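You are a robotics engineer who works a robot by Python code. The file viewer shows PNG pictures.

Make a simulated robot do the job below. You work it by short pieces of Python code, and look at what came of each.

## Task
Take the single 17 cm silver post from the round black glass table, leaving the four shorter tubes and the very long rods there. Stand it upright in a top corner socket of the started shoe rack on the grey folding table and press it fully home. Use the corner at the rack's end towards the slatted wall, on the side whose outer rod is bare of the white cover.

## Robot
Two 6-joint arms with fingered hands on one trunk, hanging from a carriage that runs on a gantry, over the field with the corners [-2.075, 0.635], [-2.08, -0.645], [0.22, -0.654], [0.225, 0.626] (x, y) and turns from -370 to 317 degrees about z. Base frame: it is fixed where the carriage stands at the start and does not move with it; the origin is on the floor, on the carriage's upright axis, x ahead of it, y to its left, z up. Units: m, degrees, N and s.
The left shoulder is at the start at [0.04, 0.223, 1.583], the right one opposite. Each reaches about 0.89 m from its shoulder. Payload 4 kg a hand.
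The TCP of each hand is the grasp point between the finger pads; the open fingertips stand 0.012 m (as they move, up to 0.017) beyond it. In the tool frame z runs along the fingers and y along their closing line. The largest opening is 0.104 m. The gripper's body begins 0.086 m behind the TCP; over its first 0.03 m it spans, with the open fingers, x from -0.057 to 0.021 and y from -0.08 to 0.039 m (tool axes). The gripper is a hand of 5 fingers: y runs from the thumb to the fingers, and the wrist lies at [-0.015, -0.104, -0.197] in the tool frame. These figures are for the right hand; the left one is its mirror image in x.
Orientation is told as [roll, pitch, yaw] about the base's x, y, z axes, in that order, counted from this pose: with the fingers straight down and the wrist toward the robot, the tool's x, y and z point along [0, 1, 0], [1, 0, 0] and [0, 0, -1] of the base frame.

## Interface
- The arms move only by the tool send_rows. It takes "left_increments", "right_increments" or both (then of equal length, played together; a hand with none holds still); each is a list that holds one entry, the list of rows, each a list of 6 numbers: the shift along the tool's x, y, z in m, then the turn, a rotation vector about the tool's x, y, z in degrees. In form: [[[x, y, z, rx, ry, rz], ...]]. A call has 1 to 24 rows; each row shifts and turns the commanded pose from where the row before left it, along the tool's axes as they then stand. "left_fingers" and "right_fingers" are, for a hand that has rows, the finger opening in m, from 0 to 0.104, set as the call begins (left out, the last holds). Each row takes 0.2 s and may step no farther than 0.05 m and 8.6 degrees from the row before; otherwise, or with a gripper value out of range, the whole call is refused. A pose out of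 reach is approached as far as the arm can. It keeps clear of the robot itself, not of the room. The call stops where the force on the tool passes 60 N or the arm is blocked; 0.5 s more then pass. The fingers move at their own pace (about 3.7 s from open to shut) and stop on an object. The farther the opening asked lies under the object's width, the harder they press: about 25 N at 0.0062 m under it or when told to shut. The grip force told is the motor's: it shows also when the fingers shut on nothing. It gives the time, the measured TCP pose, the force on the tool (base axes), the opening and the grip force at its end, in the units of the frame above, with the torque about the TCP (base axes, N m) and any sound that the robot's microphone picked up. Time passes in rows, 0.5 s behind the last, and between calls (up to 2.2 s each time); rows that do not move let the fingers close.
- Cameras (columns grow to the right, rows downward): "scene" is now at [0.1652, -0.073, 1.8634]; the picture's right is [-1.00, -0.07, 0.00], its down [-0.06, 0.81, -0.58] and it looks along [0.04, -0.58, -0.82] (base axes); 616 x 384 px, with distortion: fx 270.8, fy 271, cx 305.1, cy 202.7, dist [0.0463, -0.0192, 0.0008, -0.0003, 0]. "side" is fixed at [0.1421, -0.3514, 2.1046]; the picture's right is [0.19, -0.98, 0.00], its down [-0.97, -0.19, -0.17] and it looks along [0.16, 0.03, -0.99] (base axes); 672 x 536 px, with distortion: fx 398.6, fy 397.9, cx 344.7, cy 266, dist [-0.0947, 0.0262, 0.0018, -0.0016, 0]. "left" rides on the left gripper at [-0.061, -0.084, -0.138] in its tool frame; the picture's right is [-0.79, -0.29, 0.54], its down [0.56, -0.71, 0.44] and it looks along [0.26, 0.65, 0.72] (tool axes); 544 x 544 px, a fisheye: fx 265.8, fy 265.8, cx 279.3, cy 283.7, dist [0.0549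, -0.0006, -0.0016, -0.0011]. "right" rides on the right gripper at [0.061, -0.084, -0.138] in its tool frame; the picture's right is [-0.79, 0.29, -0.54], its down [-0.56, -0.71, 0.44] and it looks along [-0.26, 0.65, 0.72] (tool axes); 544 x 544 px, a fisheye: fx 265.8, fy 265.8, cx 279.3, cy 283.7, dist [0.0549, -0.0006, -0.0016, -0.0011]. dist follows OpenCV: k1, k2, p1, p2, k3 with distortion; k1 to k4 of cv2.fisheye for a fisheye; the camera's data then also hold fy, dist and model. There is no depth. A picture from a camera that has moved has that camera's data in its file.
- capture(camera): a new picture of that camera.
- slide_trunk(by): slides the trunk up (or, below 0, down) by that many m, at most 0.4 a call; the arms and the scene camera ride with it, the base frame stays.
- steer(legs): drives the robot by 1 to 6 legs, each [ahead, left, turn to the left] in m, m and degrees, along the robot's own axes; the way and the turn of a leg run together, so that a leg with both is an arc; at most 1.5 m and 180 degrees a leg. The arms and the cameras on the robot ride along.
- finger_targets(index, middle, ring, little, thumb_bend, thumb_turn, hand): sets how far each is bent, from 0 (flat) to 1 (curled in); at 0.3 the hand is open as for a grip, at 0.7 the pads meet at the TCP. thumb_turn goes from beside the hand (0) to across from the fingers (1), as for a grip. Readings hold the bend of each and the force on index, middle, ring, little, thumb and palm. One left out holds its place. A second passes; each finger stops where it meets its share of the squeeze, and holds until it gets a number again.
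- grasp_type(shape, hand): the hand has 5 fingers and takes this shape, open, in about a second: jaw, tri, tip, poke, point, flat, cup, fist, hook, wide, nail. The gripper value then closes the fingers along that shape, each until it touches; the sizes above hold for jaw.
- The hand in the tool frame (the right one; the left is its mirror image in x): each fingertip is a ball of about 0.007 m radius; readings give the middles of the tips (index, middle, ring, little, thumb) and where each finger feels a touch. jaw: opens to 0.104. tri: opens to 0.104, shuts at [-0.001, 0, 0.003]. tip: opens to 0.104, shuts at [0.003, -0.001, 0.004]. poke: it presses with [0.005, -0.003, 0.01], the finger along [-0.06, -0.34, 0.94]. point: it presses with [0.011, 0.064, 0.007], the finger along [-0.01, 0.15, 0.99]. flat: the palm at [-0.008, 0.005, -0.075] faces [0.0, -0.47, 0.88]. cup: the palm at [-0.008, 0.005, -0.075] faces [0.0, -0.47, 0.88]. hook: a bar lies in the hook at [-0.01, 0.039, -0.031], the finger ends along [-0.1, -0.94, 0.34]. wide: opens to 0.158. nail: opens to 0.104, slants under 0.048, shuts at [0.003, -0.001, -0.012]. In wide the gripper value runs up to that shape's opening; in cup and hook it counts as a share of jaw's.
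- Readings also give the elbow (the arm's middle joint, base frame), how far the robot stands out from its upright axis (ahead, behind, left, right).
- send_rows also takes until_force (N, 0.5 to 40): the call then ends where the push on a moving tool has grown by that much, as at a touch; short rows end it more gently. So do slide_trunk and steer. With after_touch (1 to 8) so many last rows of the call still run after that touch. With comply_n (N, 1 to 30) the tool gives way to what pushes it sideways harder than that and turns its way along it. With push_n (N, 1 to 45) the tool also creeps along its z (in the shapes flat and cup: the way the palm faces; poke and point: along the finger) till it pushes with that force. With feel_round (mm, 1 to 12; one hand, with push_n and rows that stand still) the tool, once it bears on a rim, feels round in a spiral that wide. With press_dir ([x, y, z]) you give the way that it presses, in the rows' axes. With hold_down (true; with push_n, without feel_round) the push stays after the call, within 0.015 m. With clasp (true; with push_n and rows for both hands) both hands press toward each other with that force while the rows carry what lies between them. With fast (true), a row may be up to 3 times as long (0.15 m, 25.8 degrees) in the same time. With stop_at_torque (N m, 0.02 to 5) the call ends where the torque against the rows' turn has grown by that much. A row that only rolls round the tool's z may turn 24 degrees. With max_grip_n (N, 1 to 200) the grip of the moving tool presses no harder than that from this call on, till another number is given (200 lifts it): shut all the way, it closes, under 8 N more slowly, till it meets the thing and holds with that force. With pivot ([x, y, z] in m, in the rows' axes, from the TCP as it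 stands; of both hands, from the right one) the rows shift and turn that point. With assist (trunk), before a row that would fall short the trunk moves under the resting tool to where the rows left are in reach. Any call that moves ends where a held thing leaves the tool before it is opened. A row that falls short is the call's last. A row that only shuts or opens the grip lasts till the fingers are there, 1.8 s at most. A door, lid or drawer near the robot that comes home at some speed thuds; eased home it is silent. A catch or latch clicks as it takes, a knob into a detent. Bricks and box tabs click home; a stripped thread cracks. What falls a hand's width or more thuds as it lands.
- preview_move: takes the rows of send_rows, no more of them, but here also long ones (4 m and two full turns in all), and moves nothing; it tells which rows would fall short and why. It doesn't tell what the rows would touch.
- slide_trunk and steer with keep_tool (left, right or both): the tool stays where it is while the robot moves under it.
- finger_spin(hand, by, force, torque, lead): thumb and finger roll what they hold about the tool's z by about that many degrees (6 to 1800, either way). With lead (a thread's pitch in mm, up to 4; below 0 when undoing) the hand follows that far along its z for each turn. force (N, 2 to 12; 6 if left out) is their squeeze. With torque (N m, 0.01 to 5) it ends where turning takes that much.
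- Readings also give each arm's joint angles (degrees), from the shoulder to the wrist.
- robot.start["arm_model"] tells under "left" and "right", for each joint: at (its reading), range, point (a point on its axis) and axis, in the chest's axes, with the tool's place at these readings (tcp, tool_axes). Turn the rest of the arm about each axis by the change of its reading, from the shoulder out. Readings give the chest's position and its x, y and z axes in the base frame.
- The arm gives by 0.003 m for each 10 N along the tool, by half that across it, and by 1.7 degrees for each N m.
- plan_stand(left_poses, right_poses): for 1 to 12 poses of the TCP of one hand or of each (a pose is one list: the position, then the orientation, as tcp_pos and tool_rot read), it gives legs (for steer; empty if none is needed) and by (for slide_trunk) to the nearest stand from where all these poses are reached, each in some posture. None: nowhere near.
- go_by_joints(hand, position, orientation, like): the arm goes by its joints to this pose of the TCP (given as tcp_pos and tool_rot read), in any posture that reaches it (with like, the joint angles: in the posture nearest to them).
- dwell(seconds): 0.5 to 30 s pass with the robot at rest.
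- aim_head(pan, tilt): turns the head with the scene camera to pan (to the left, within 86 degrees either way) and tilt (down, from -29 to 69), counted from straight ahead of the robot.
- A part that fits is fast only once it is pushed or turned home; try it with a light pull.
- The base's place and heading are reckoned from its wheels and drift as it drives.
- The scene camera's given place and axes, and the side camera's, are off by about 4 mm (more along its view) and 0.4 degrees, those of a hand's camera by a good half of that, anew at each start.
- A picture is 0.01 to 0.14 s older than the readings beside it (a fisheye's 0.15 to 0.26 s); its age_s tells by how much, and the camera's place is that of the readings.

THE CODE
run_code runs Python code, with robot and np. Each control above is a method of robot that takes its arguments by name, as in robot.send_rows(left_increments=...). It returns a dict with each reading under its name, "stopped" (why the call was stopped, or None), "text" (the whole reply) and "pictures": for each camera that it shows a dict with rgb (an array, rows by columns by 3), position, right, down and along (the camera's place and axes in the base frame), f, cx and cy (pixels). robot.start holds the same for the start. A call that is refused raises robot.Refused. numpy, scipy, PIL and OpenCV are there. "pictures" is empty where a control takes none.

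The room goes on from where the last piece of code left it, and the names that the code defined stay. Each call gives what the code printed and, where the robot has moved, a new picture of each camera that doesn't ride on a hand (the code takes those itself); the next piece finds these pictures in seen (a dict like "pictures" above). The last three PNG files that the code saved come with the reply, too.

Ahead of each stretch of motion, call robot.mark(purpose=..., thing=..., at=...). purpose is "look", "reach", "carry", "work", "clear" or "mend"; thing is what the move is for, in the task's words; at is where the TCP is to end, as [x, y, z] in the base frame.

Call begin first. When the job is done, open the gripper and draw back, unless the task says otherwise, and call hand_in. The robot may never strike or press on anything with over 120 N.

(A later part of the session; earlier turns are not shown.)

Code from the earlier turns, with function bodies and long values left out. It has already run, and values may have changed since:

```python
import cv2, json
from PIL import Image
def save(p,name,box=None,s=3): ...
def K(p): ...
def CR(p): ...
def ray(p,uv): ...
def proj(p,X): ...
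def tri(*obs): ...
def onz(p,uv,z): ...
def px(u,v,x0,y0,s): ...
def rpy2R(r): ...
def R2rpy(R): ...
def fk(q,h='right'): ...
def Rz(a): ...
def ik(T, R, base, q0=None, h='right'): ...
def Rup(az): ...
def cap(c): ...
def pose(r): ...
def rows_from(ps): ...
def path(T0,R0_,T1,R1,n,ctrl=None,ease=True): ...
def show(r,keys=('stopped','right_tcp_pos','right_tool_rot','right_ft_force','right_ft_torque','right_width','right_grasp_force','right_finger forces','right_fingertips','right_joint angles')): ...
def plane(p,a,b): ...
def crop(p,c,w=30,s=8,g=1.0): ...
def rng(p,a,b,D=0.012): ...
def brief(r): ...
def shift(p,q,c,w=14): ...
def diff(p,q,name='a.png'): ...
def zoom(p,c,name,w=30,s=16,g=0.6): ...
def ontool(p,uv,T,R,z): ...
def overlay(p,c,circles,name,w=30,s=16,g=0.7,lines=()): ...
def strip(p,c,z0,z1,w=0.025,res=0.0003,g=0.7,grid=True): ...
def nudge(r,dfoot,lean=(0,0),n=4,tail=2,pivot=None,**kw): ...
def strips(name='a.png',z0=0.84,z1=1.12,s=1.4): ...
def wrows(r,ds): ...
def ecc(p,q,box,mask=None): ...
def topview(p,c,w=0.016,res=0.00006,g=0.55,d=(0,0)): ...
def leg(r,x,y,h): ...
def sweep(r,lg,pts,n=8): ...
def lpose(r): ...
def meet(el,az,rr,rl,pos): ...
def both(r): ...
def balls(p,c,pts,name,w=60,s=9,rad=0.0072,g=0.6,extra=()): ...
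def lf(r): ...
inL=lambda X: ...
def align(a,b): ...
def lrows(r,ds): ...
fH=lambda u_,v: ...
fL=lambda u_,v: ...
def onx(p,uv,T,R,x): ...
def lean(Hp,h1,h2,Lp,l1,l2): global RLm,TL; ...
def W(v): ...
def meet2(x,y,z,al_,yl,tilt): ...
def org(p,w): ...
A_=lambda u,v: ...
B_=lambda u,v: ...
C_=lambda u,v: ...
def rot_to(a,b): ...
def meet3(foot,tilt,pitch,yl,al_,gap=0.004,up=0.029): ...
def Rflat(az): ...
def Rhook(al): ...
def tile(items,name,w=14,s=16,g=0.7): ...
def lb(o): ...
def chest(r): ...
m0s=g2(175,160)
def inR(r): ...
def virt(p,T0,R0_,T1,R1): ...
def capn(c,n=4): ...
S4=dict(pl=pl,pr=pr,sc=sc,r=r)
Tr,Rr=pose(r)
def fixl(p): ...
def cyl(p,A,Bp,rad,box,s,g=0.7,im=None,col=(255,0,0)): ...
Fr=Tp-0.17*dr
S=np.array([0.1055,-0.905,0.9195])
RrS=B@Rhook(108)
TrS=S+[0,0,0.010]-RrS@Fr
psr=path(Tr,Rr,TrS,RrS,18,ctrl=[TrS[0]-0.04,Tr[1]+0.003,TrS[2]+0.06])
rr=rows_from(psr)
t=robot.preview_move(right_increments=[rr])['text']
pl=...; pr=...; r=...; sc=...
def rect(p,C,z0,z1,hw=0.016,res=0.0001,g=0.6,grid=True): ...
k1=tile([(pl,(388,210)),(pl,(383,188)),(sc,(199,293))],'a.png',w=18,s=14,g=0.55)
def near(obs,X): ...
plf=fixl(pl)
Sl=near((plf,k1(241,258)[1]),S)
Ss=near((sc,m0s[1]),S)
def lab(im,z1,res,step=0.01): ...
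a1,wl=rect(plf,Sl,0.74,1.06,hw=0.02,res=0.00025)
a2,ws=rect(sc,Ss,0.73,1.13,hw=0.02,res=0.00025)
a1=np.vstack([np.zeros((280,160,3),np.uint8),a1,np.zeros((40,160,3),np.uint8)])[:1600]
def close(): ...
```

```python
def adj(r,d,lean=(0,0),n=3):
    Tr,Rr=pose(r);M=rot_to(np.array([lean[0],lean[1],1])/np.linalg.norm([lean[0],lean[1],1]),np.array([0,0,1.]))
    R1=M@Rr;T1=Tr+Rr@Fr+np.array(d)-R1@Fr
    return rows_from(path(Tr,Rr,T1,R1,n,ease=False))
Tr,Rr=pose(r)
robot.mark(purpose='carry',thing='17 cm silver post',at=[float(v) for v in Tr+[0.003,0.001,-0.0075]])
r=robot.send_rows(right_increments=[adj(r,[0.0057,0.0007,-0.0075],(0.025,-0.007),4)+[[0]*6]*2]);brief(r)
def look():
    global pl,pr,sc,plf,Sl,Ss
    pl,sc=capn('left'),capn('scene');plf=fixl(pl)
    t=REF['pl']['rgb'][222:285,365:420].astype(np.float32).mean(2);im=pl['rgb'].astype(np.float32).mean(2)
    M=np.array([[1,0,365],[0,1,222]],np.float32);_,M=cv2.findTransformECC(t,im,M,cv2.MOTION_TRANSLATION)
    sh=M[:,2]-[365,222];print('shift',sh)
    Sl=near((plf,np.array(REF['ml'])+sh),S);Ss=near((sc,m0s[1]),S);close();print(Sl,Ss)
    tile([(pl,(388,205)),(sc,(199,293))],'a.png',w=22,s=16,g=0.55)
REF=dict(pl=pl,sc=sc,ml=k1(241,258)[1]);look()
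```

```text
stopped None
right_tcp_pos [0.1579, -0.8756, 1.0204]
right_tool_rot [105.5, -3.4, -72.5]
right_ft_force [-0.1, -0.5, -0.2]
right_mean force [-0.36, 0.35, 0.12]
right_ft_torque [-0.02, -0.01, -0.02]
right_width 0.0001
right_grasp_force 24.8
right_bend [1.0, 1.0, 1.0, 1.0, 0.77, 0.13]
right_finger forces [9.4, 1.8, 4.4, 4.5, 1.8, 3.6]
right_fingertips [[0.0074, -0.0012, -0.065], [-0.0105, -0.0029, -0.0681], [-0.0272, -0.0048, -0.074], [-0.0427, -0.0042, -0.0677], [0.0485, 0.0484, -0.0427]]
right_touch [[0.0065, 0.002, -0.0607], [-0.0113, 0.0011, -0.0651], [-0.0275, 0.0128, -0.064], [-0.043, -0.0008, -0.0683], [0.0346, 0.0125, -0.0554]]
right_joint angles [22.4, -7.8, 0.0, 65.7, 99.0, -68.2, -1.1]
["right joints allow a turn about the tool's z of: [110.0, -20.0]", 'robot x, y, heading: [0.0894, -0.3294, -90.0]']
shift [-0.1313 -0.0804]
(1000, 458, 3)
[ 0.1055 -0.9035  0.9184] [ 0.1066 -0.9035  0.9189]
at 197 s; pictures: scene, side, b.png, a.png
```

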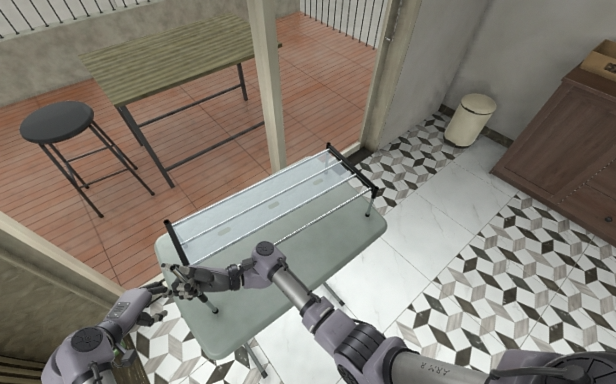

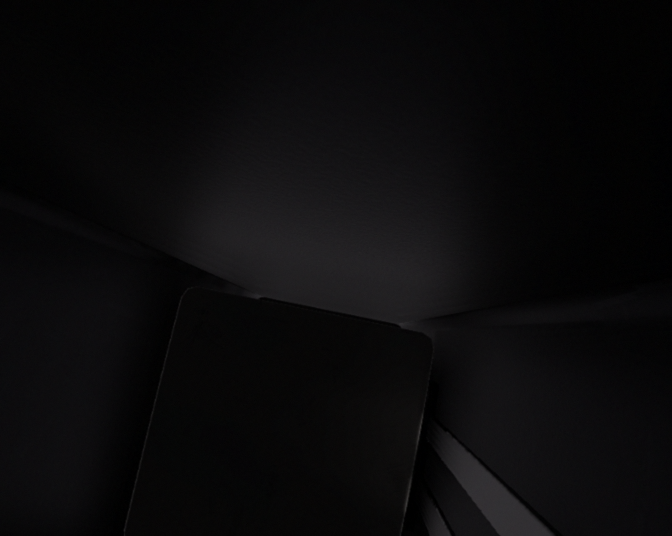

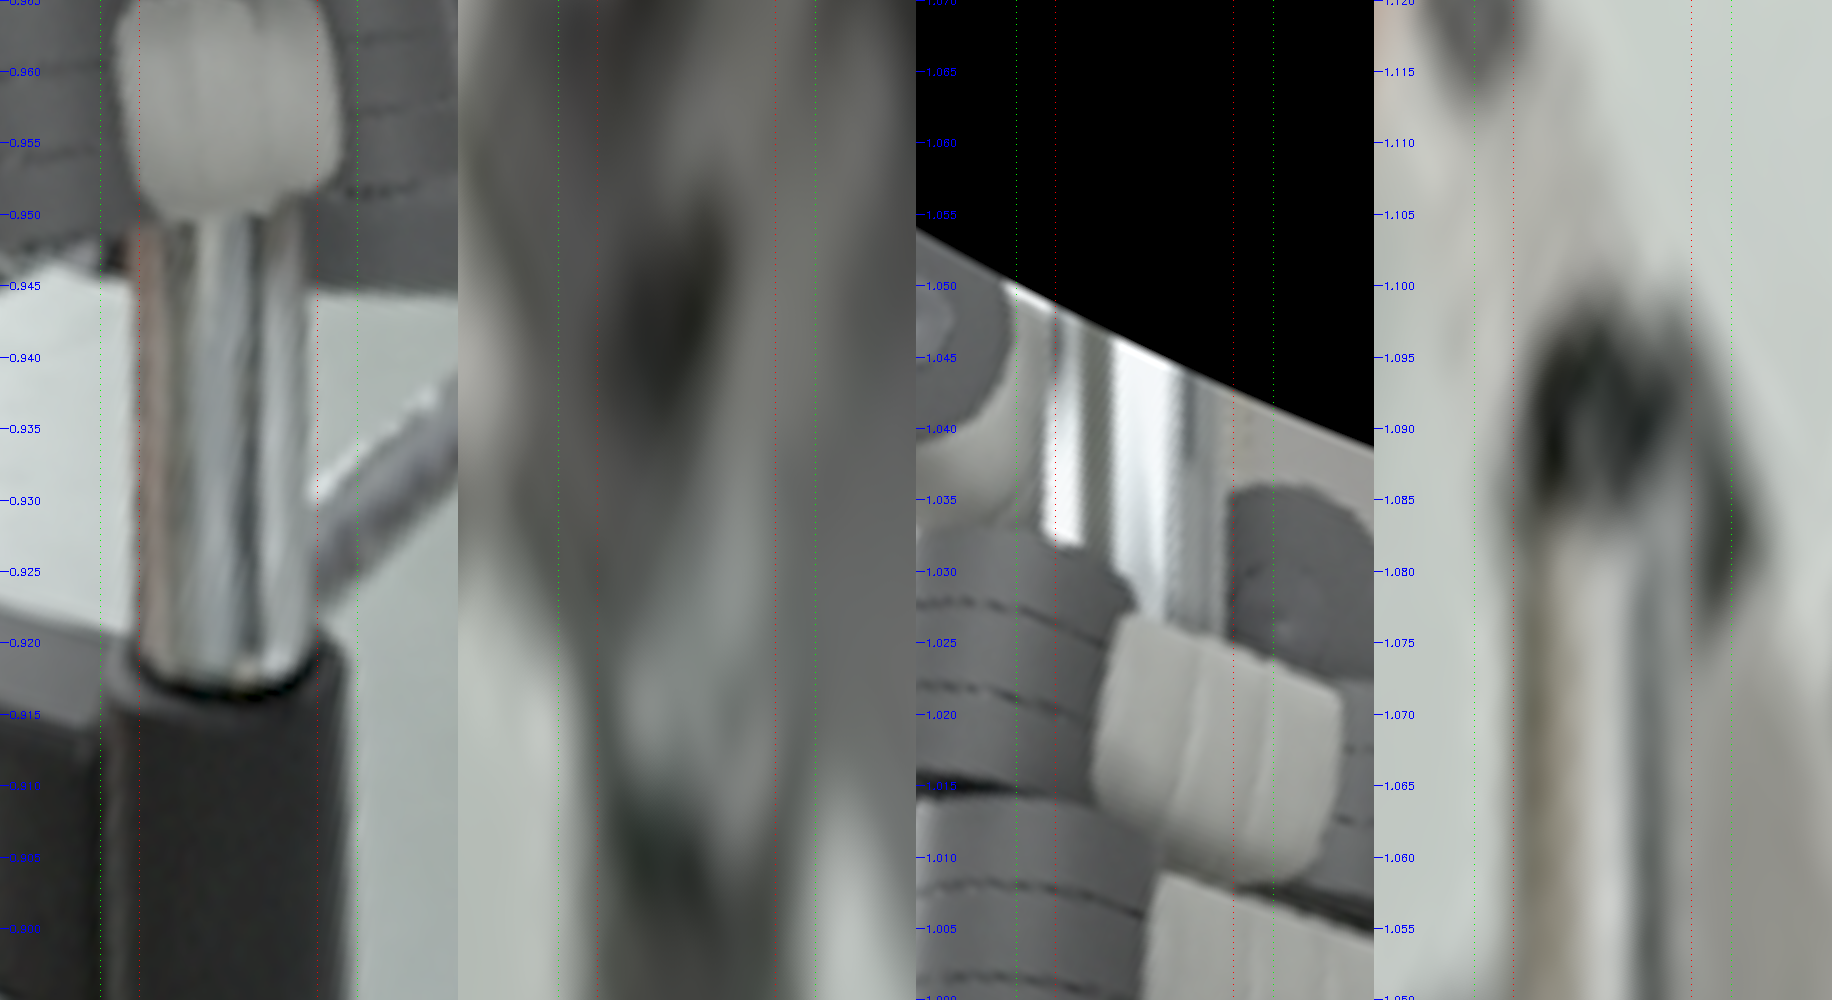

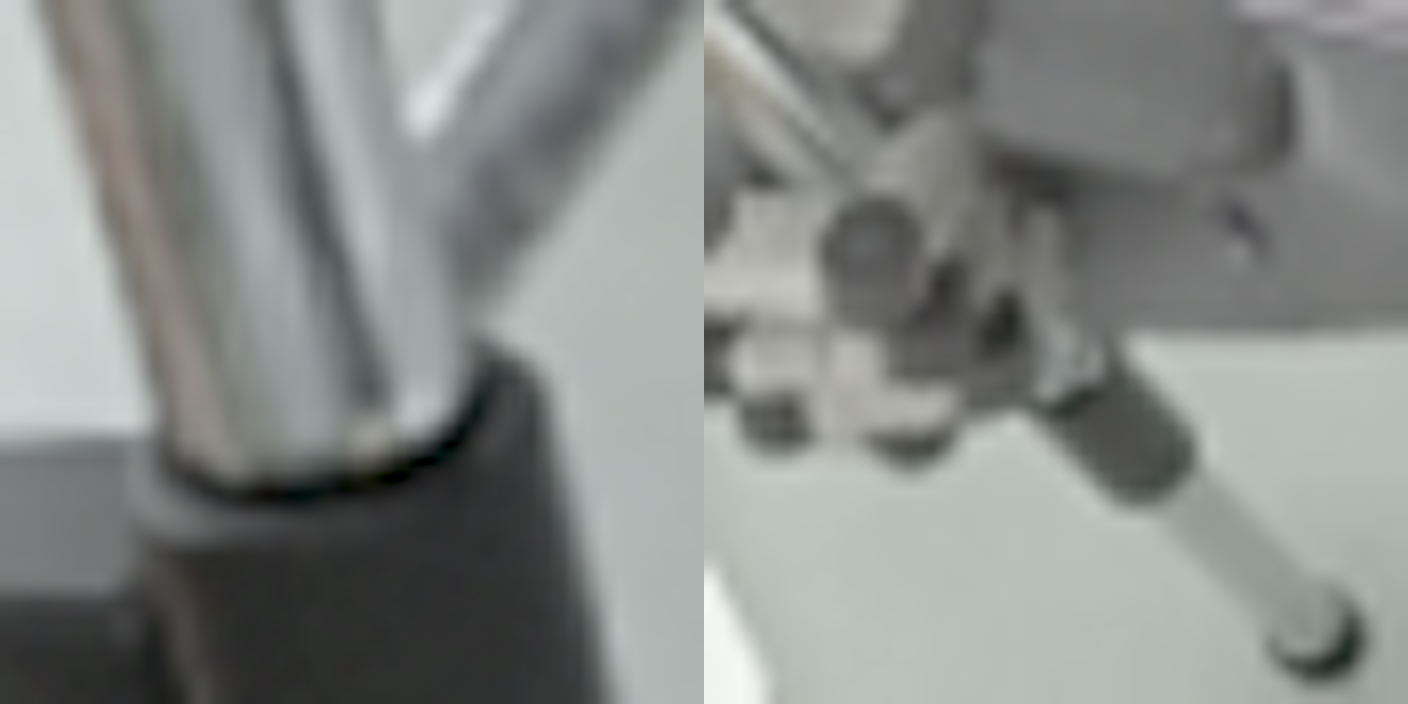

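```python
Tr,Rr=pose(r);F0=Tr+Rr@Fr;print(F0);pl_0=pl
robot.mark(purpose='work',thing='17 cm silver post',at=[float(v) for v in Tr+[0,0,-0.008]])
r=robot.send_rows(right_increments=[wrows(r,[[-0.0004,0.0002,-0.0002]]+[[0,0,-0.0005]]*16)],until_force=3);brief(r)
Tr,Rr=pose(r);print(Tr+Rr@Fr-F0);look()
```

```text
[ 0.1122 -0.9043  0.9218]
stopped stopped in row 14 (right hand): the force on the tool changed by as much as was asked; the commanded pose now lies on the row's line, as far along as the tool got
right_tcp_pos [0.1582, -0.8777, 1.0171]
right_tool_rot [105.2, -3.4, -72.5]
right_ft_force [-0.8, 0.5, 2.4]
right_ft_torque [-0.03, 0.06, -0.01]
right_width 0.0001
right_grasp_force 24.6
right_bend [1.0, 1.0, 1.0, 1.0, 0.77, 0.13]
right_finger forces [9.5, 1.9, 4.3, 5.5, 2.1, 3.8]
right_fingertips [[0.0074, -0.0012, -0.065], [-0.0098, -0.0027, -0.0688], [-0.0272, -0.0048, -0.074], [-0.0428, -0.0039, -0.0686], [0.0485, 0.0484, -0.0427]]
right_touch [[0.0063, 0.0018, -0.0608], [-0.0114, 0.0017, -0.0649], [-0.0265, 0.0115, -0.0642], [-0.0429, 0.0004, -0.0703], [0.0351, 0.0129, -0.0551]]
right_joint angles [22.8, -7.6, 0.0, 64.3, 99.5, -68.4, -2.3]
["right joints allow a turn about the tool's z of: [110.0, -20.0]", 'robot x, y, heading: [0.0894, -0.3294, -90.0]', "stopped in row 14 (right hand): the force on the tool changed by as much as was asked; the commanded pose now lies on the row's line, as far along as the tool got"]
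[-0.0002 -0.0022 -0.003 ]
shift [-0.4826  0.313 ]
(1000, 458, 3)
[ 0.1057 -0.9039  0.9183] [ 0.1066 -0.9039  0.9191]
at 200 s; pictures: scene, side, b.png, a.png
```

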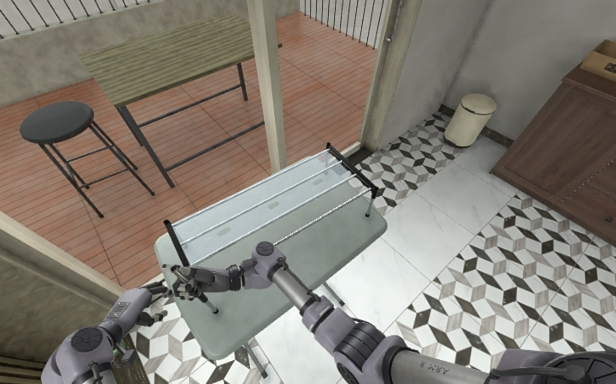

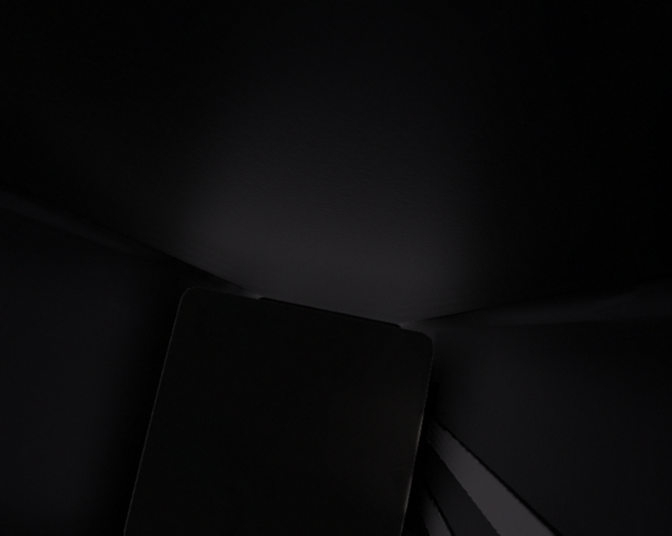

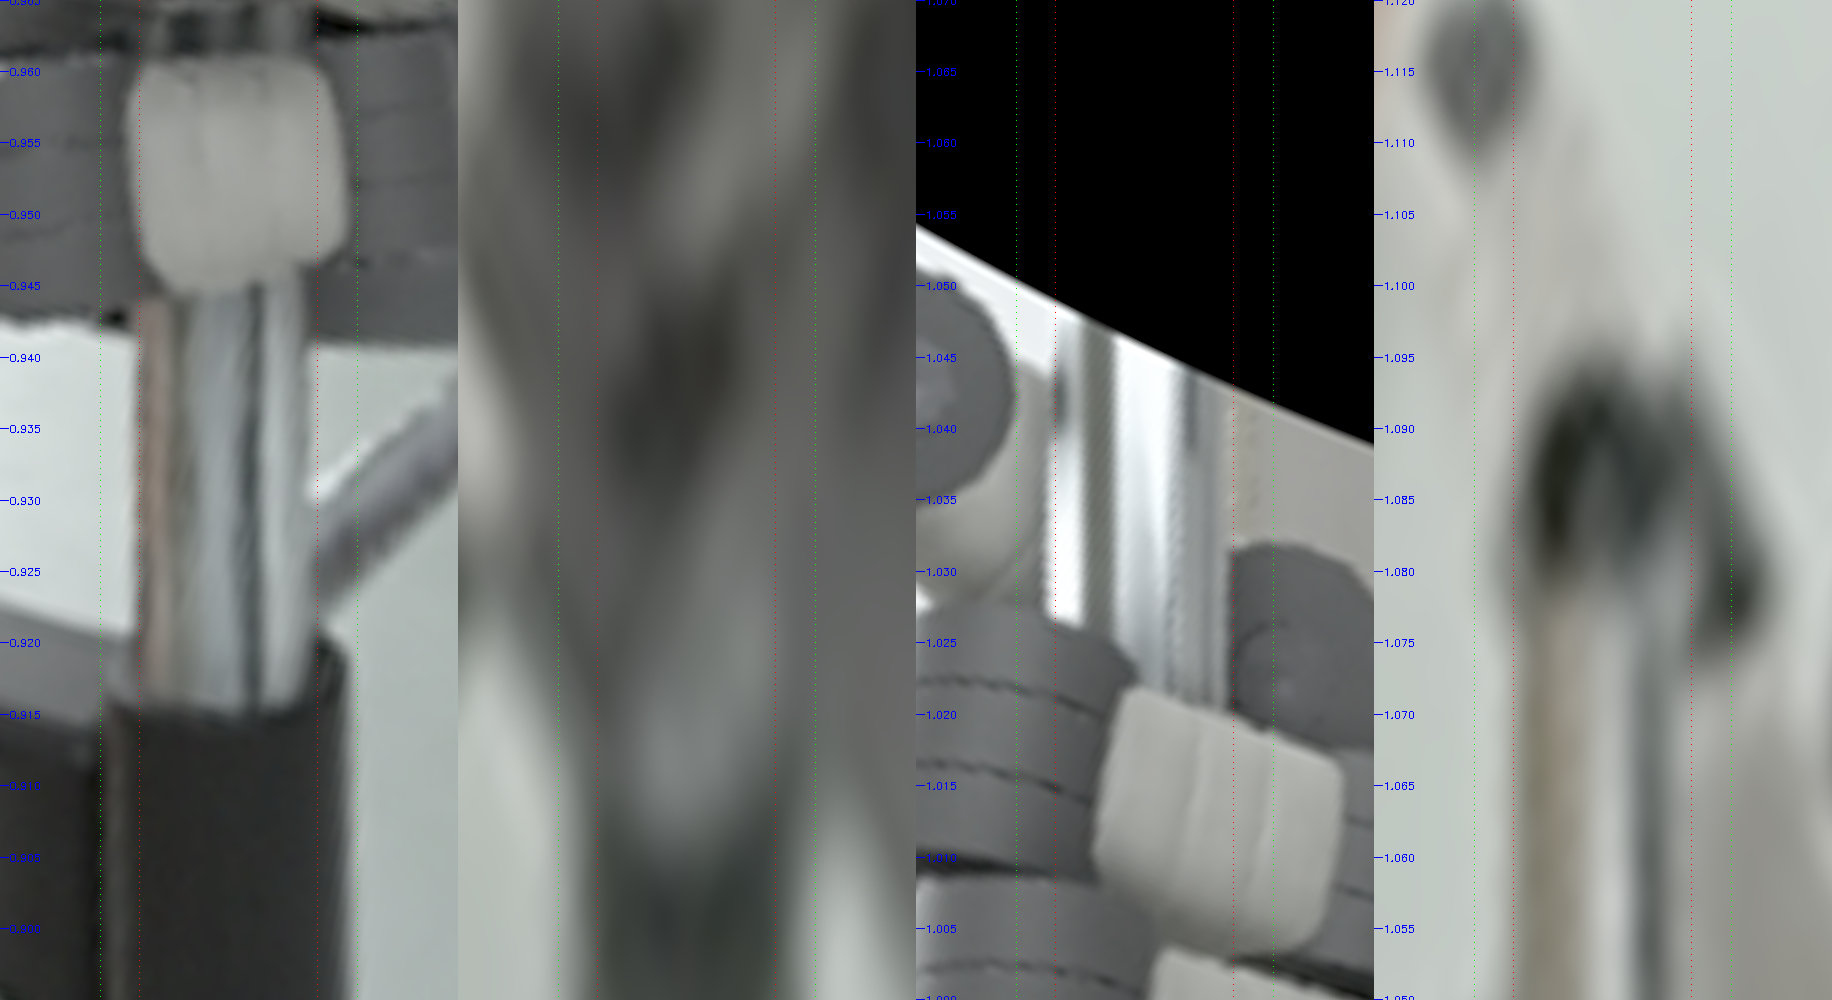

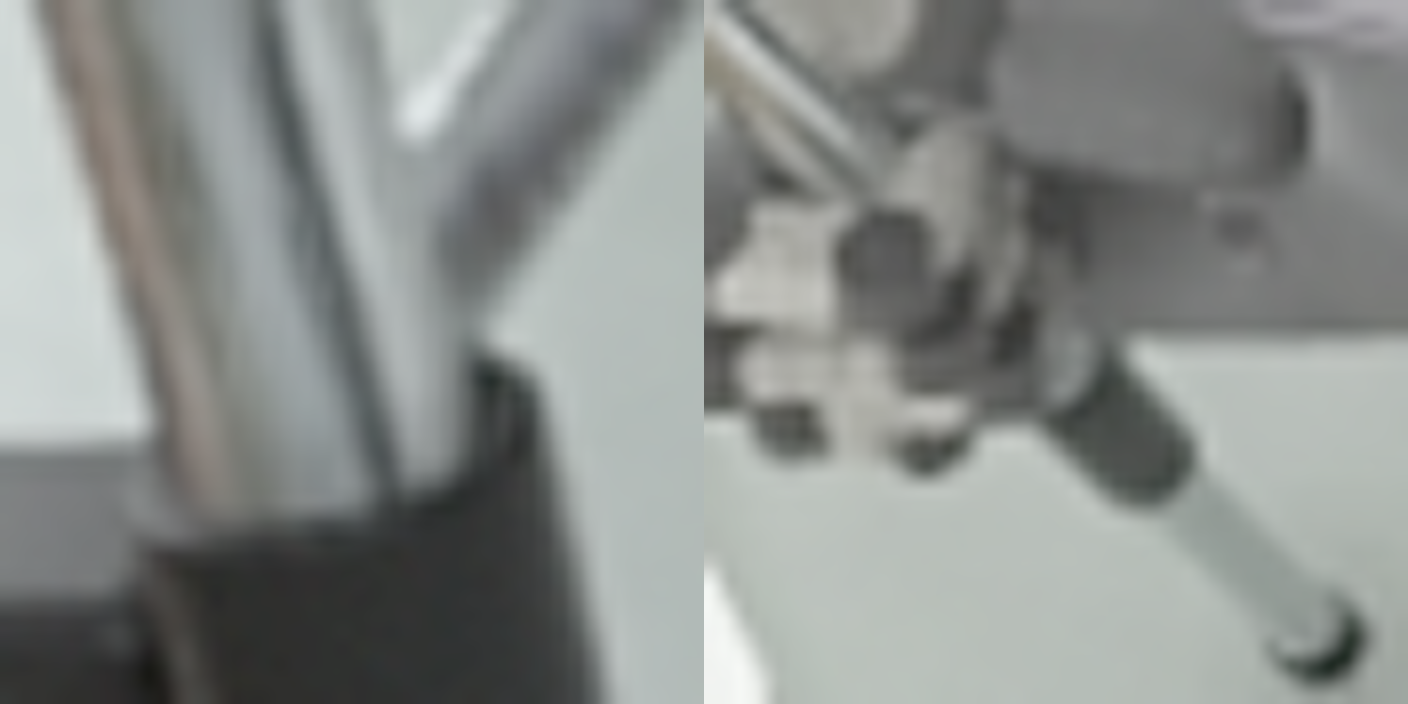

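```python
o=robot.capture(camera='right');print([k for k in o.keys()])
def slip():
    global pr
    pr=capn('right');return tile([(S4['pr'],(192,220)),(pr,(192,220))],'c.png',w=24,s=12,g=0.7)
slip()
def meanF(n=20,h='right'):
    F=[];Tq=[]
    for _ in range(n):
        o=robot.capture(camera='scene')
        if h+'_ft_force' in o: F.append(o[h+'_ft_force']);Tq.append(o[h+'_ft_torque'])
    return (np.mean(F,0),np.std(F,0),np.mean(Tq,0),o.get('time_s')) if F else None
print(meanF(6))
a1,_=rect(fixl(REF['pl']),np.array([0.1054,-0.9032,0.9183]),0.908,0.928,hw=0.012,res=0.00004,g=0.45);a2,_=rect(plf,Sl,0.908,0.928,hw=0.012,res=0.00004,g=0.45)
Image.fromarray(np.hstack([a1,a2])).save('a.png')
```

```text
['stopped', 'text', 'taken', 'pictures']
None
at 200 s; pictures: c.png, a.png
```

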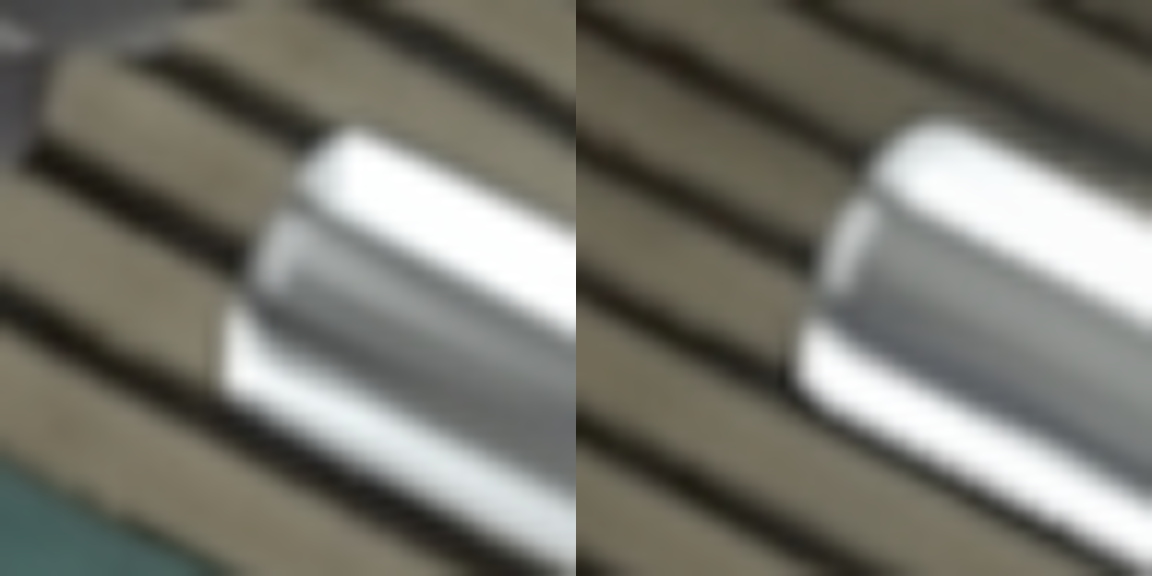

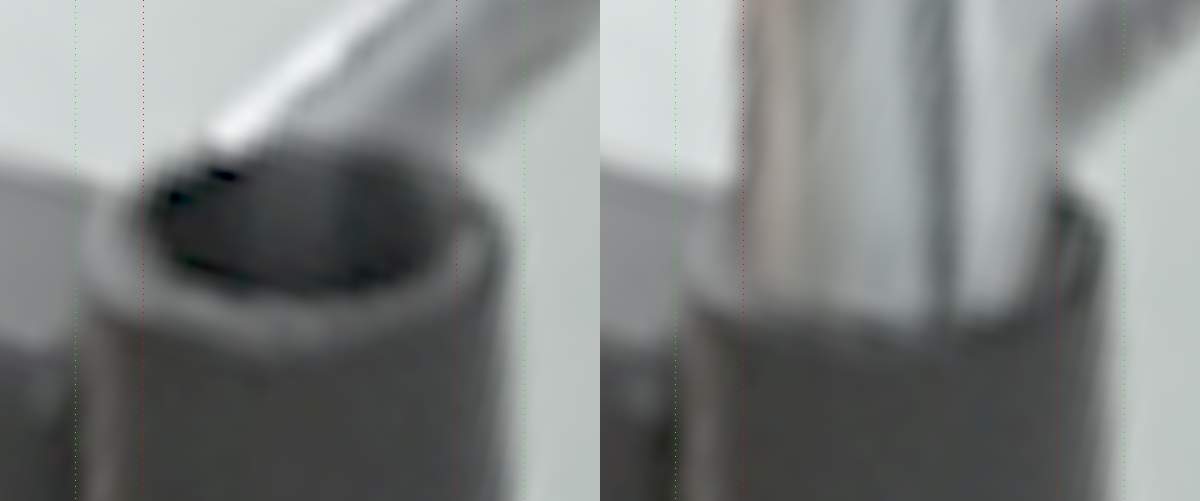

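```python
r=robot.send_rows(right_increments=[wrows(r,[[-0.0006,-0.0001,0]]*3+[[0,0,-0.0005]]*14)],until_force=2.5);brief(r)
Tr,Rr=pose(r);print(Tr+Rr@Fr-F0);look();slip()
```

```text
stopped stopped in row 7 (right hand): the force on the tool changed by as much as was asked; the commanded pose now lies on the row's line, as far along as the tool got
right_tcp_pos [0.1562, -0.878, 1.0161]
right_tool_rot [105.4, -3.5, -72.4]
right_ft_force [1.0, -0.1, 1.8]
right_ft_torque [-0.05, -0.04, 0.01]
right_width 0.0001
right_grasp_force 24.7
right_bend [1.0, 1.0, 1.0, 1.0, 0.77, 0.13]
right_finger forces [9.5, 2.0, 4.1, 5.0, 1.9, 3.2]
right_fingertips [[0.0074, -0.0012, -0.065], [-0.0098, -0.0027, -0.0688], [-0.0272, -0.0048, -0.074], [-0.0429, -0.0048, -0.0688], [0.0485, 0.0484, -0.0427]]
right_touch [[0.0062, 0.0022, -0.06], [-0.0106, 0.0006, -0.0651], [-0.0276, 0.0123, -0.0636], [-0.0429, -0.0009, -0.0706], [0.0348, 0.0127, -0.0543]]
right_joint angles [22.8, -7.4, 0.0, 64.3, 99.8, -68.5, -2.3]
["right joints allow a turn about the tool's z of: [110.0, -20.0]", 'robot x, y, heading: [0.0894, -0.3294, -90.0]', "stopped in row 7 (right hand): the force on the tool changed by as much as was asked; the commanded pose now lies on the row's line, as far along as the tool got"]
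[-0.0018 -0.0027 -0.0042]
shift [ 0.4376 -1.052 ]
(1000, 458, 3)
[ 0.1051 -0.9033  0.919 ] [ 0.1067 -0.9038  0.919 ]
at 202 s; pictures: scene, side, b.png, a.png, c.png
```

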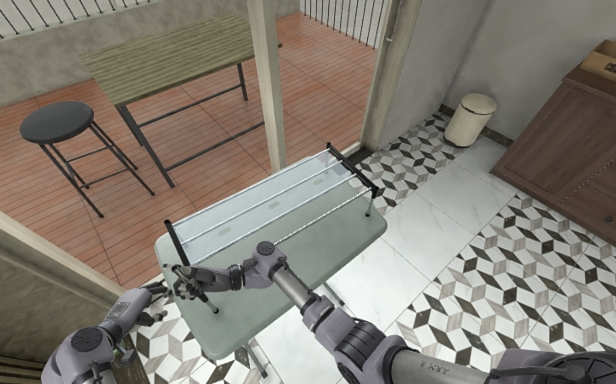

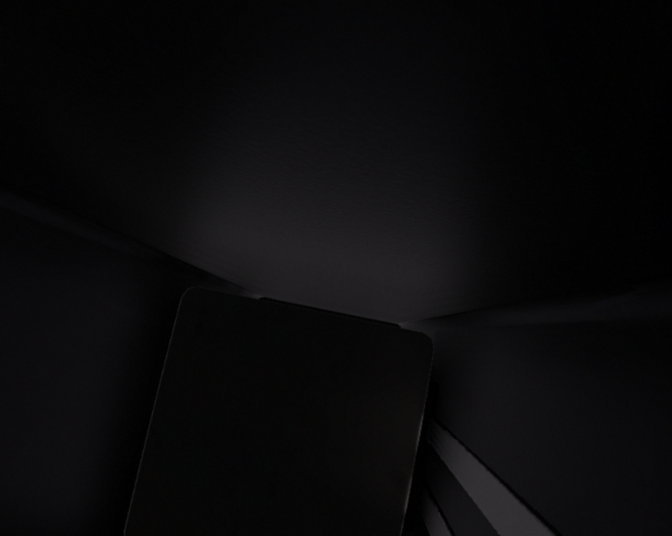

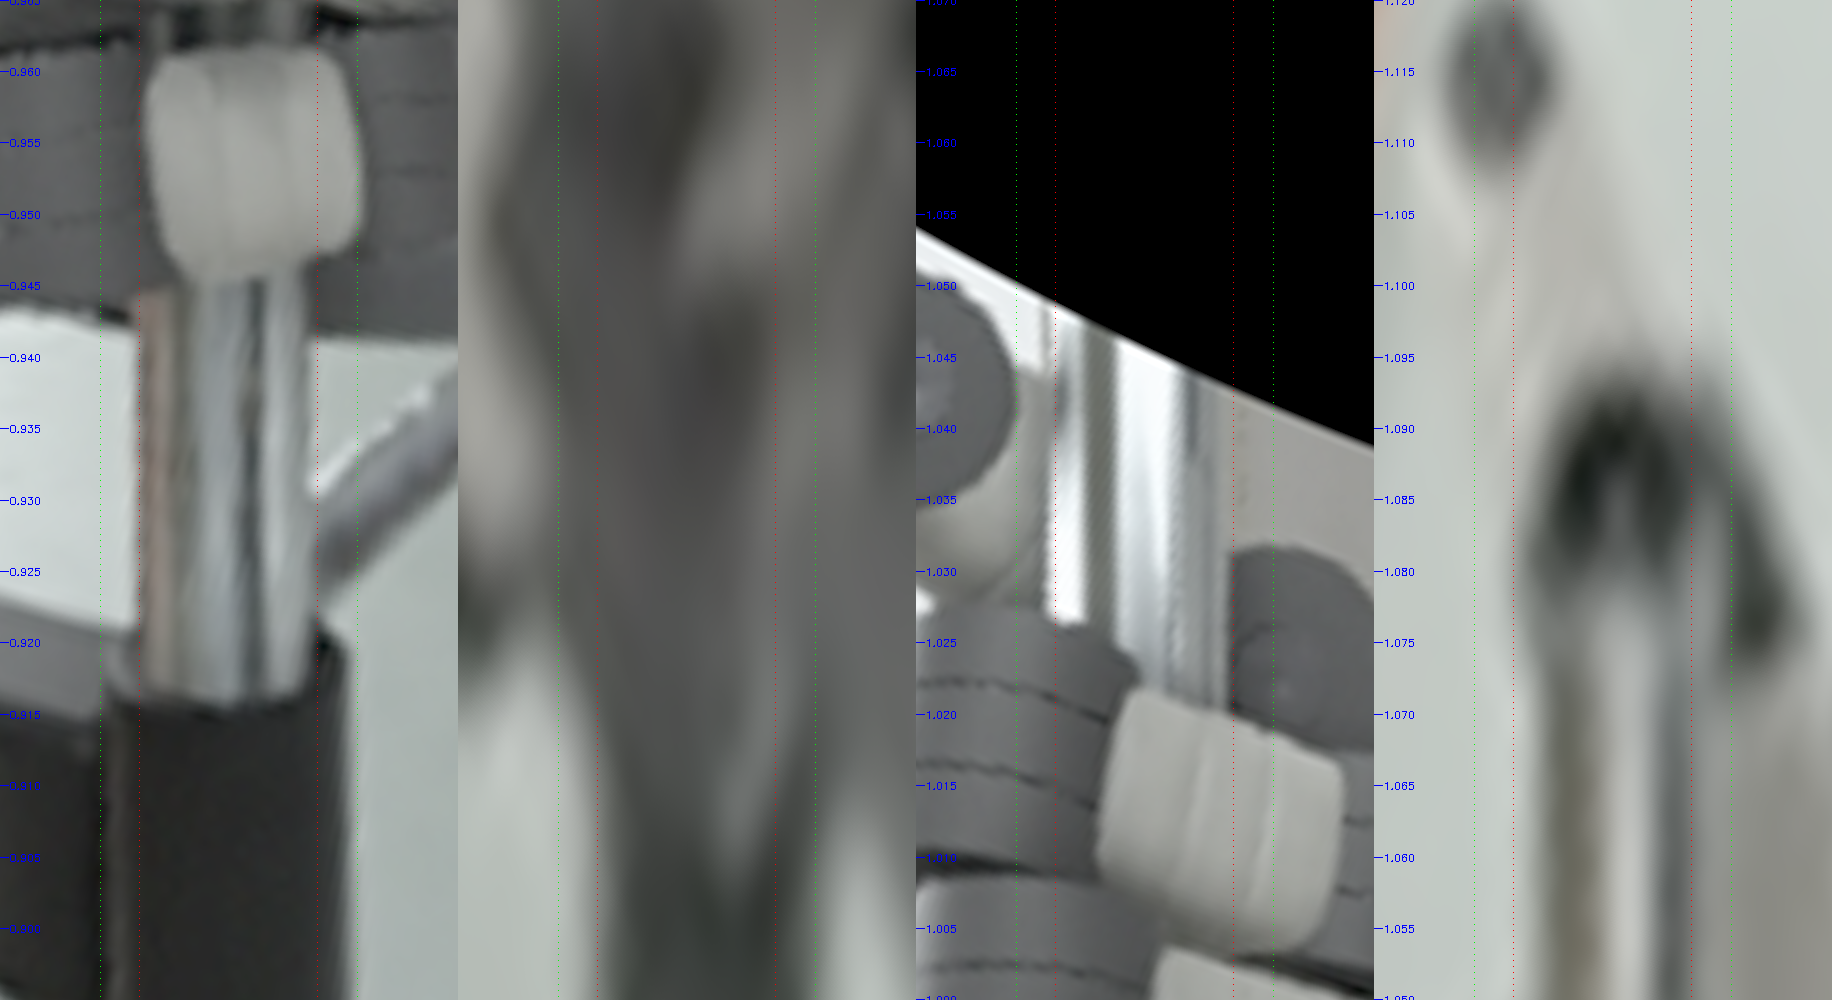

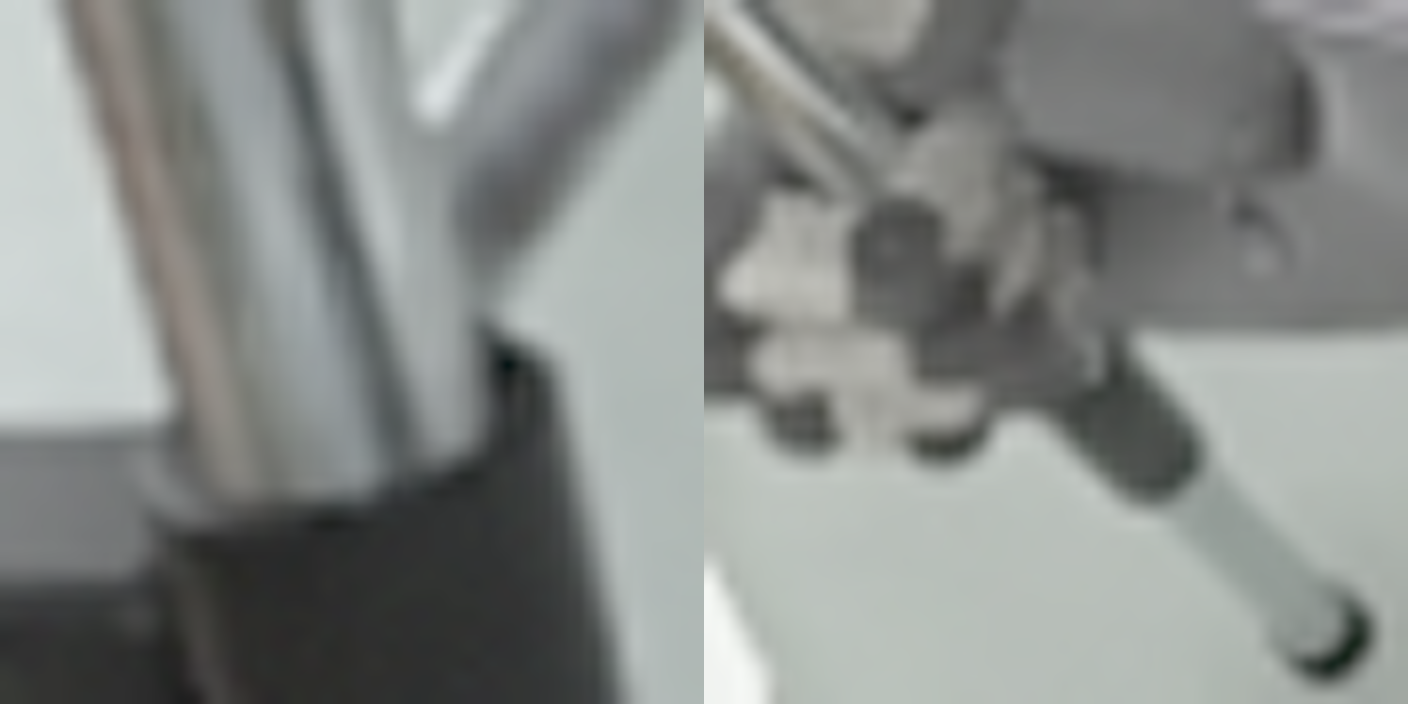

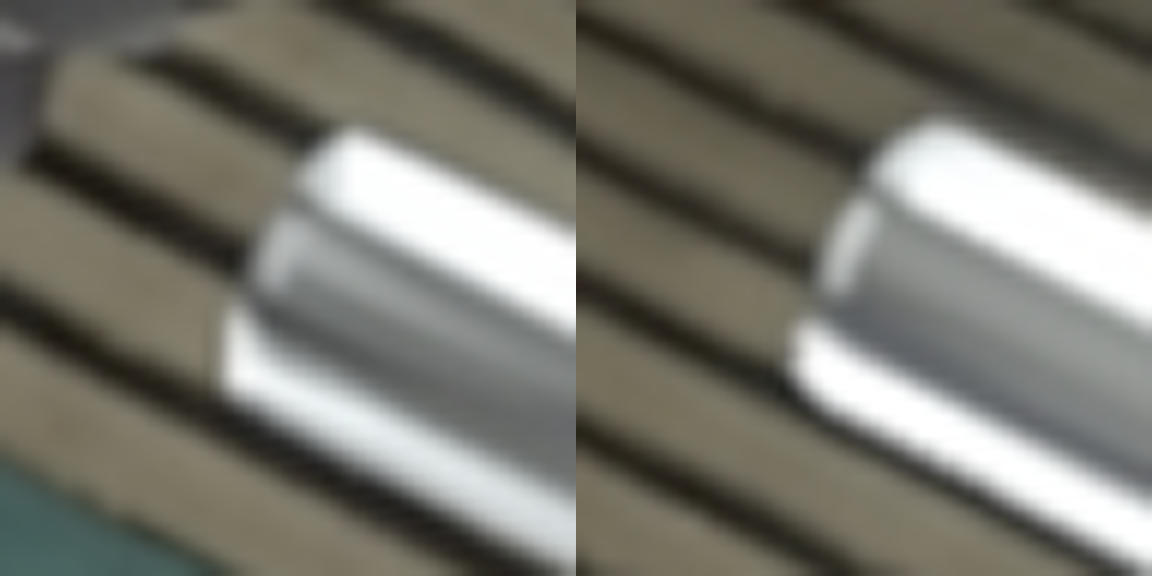

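```python
robot.mark(purpose='work',thing='17 cm silver post',at=[float(v) for v in Tr+[0,0,-0.010]])
r=robot.send_rows(right_increments=[wrows(r,[[0.0004,0,-0.0005]]+[[0,0,-0.001]]*9)+[[0]*6]*3],until_force=20);brief(r)
Tr,Rr=pose(r);print(Tr+Rr@Fr-F0);look();slip()
```

```text
stopped None
right_tcp_pos [0.1554, -0.8799, 1.0078]
right_tool_rot [104.9, -3.5, -72.7]
right_ft_force [0.4, 0.1, 6.6]
right_mean force [-0.12, 1.01, 6.86]
right_ft_torque [-0.07, 0.22, 0.0]
right_width 0.0001
right_grasp_force 24.7
right_bend [1.0, 1.0, 1.0, 1.0, 0.77, 0.13]
right_finger forces [9.6, 2.0, 4.8, 7.3, 1.5, 0.8]
right_fingertips [[0.0074, -0.0012, -0.065], [-0.0098, -0.0027, -0.0688], [-0.0272, -0.0048, -0.074], [-0.0431, -0.0055, -0.07], [0.0485, 0.0484, -0.0427]]
right_touch [[0.0058, 0.0021, -0.0592], [-0.0109, 0.0011, -0.0655], [-0.0265, 0.0105, -0.0636], [-0.0431, -0.0008, -0.0695], [0.0358, 0.013, -0.0551]]
right_joint angles [23.7, -7.2, 0.0, 61.4, 100.5, -68.8, -4.5]
["right joints allow a turn about the tool's z of: [110.0, -20.0]", 'robot x, y, heading: [0.0894, -0.3294, -90.0]']
[-0.0035 -0.0046 -0.012 ]
shift [-0.7916 -0.3846]
(1000, 458, 3)
[ 0.1044 -0.9027  0.9199] [ 0.1066 -0.9041  0.9191]
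at 205 s; pictures: scene, side, b.png, a.png, c.png
```

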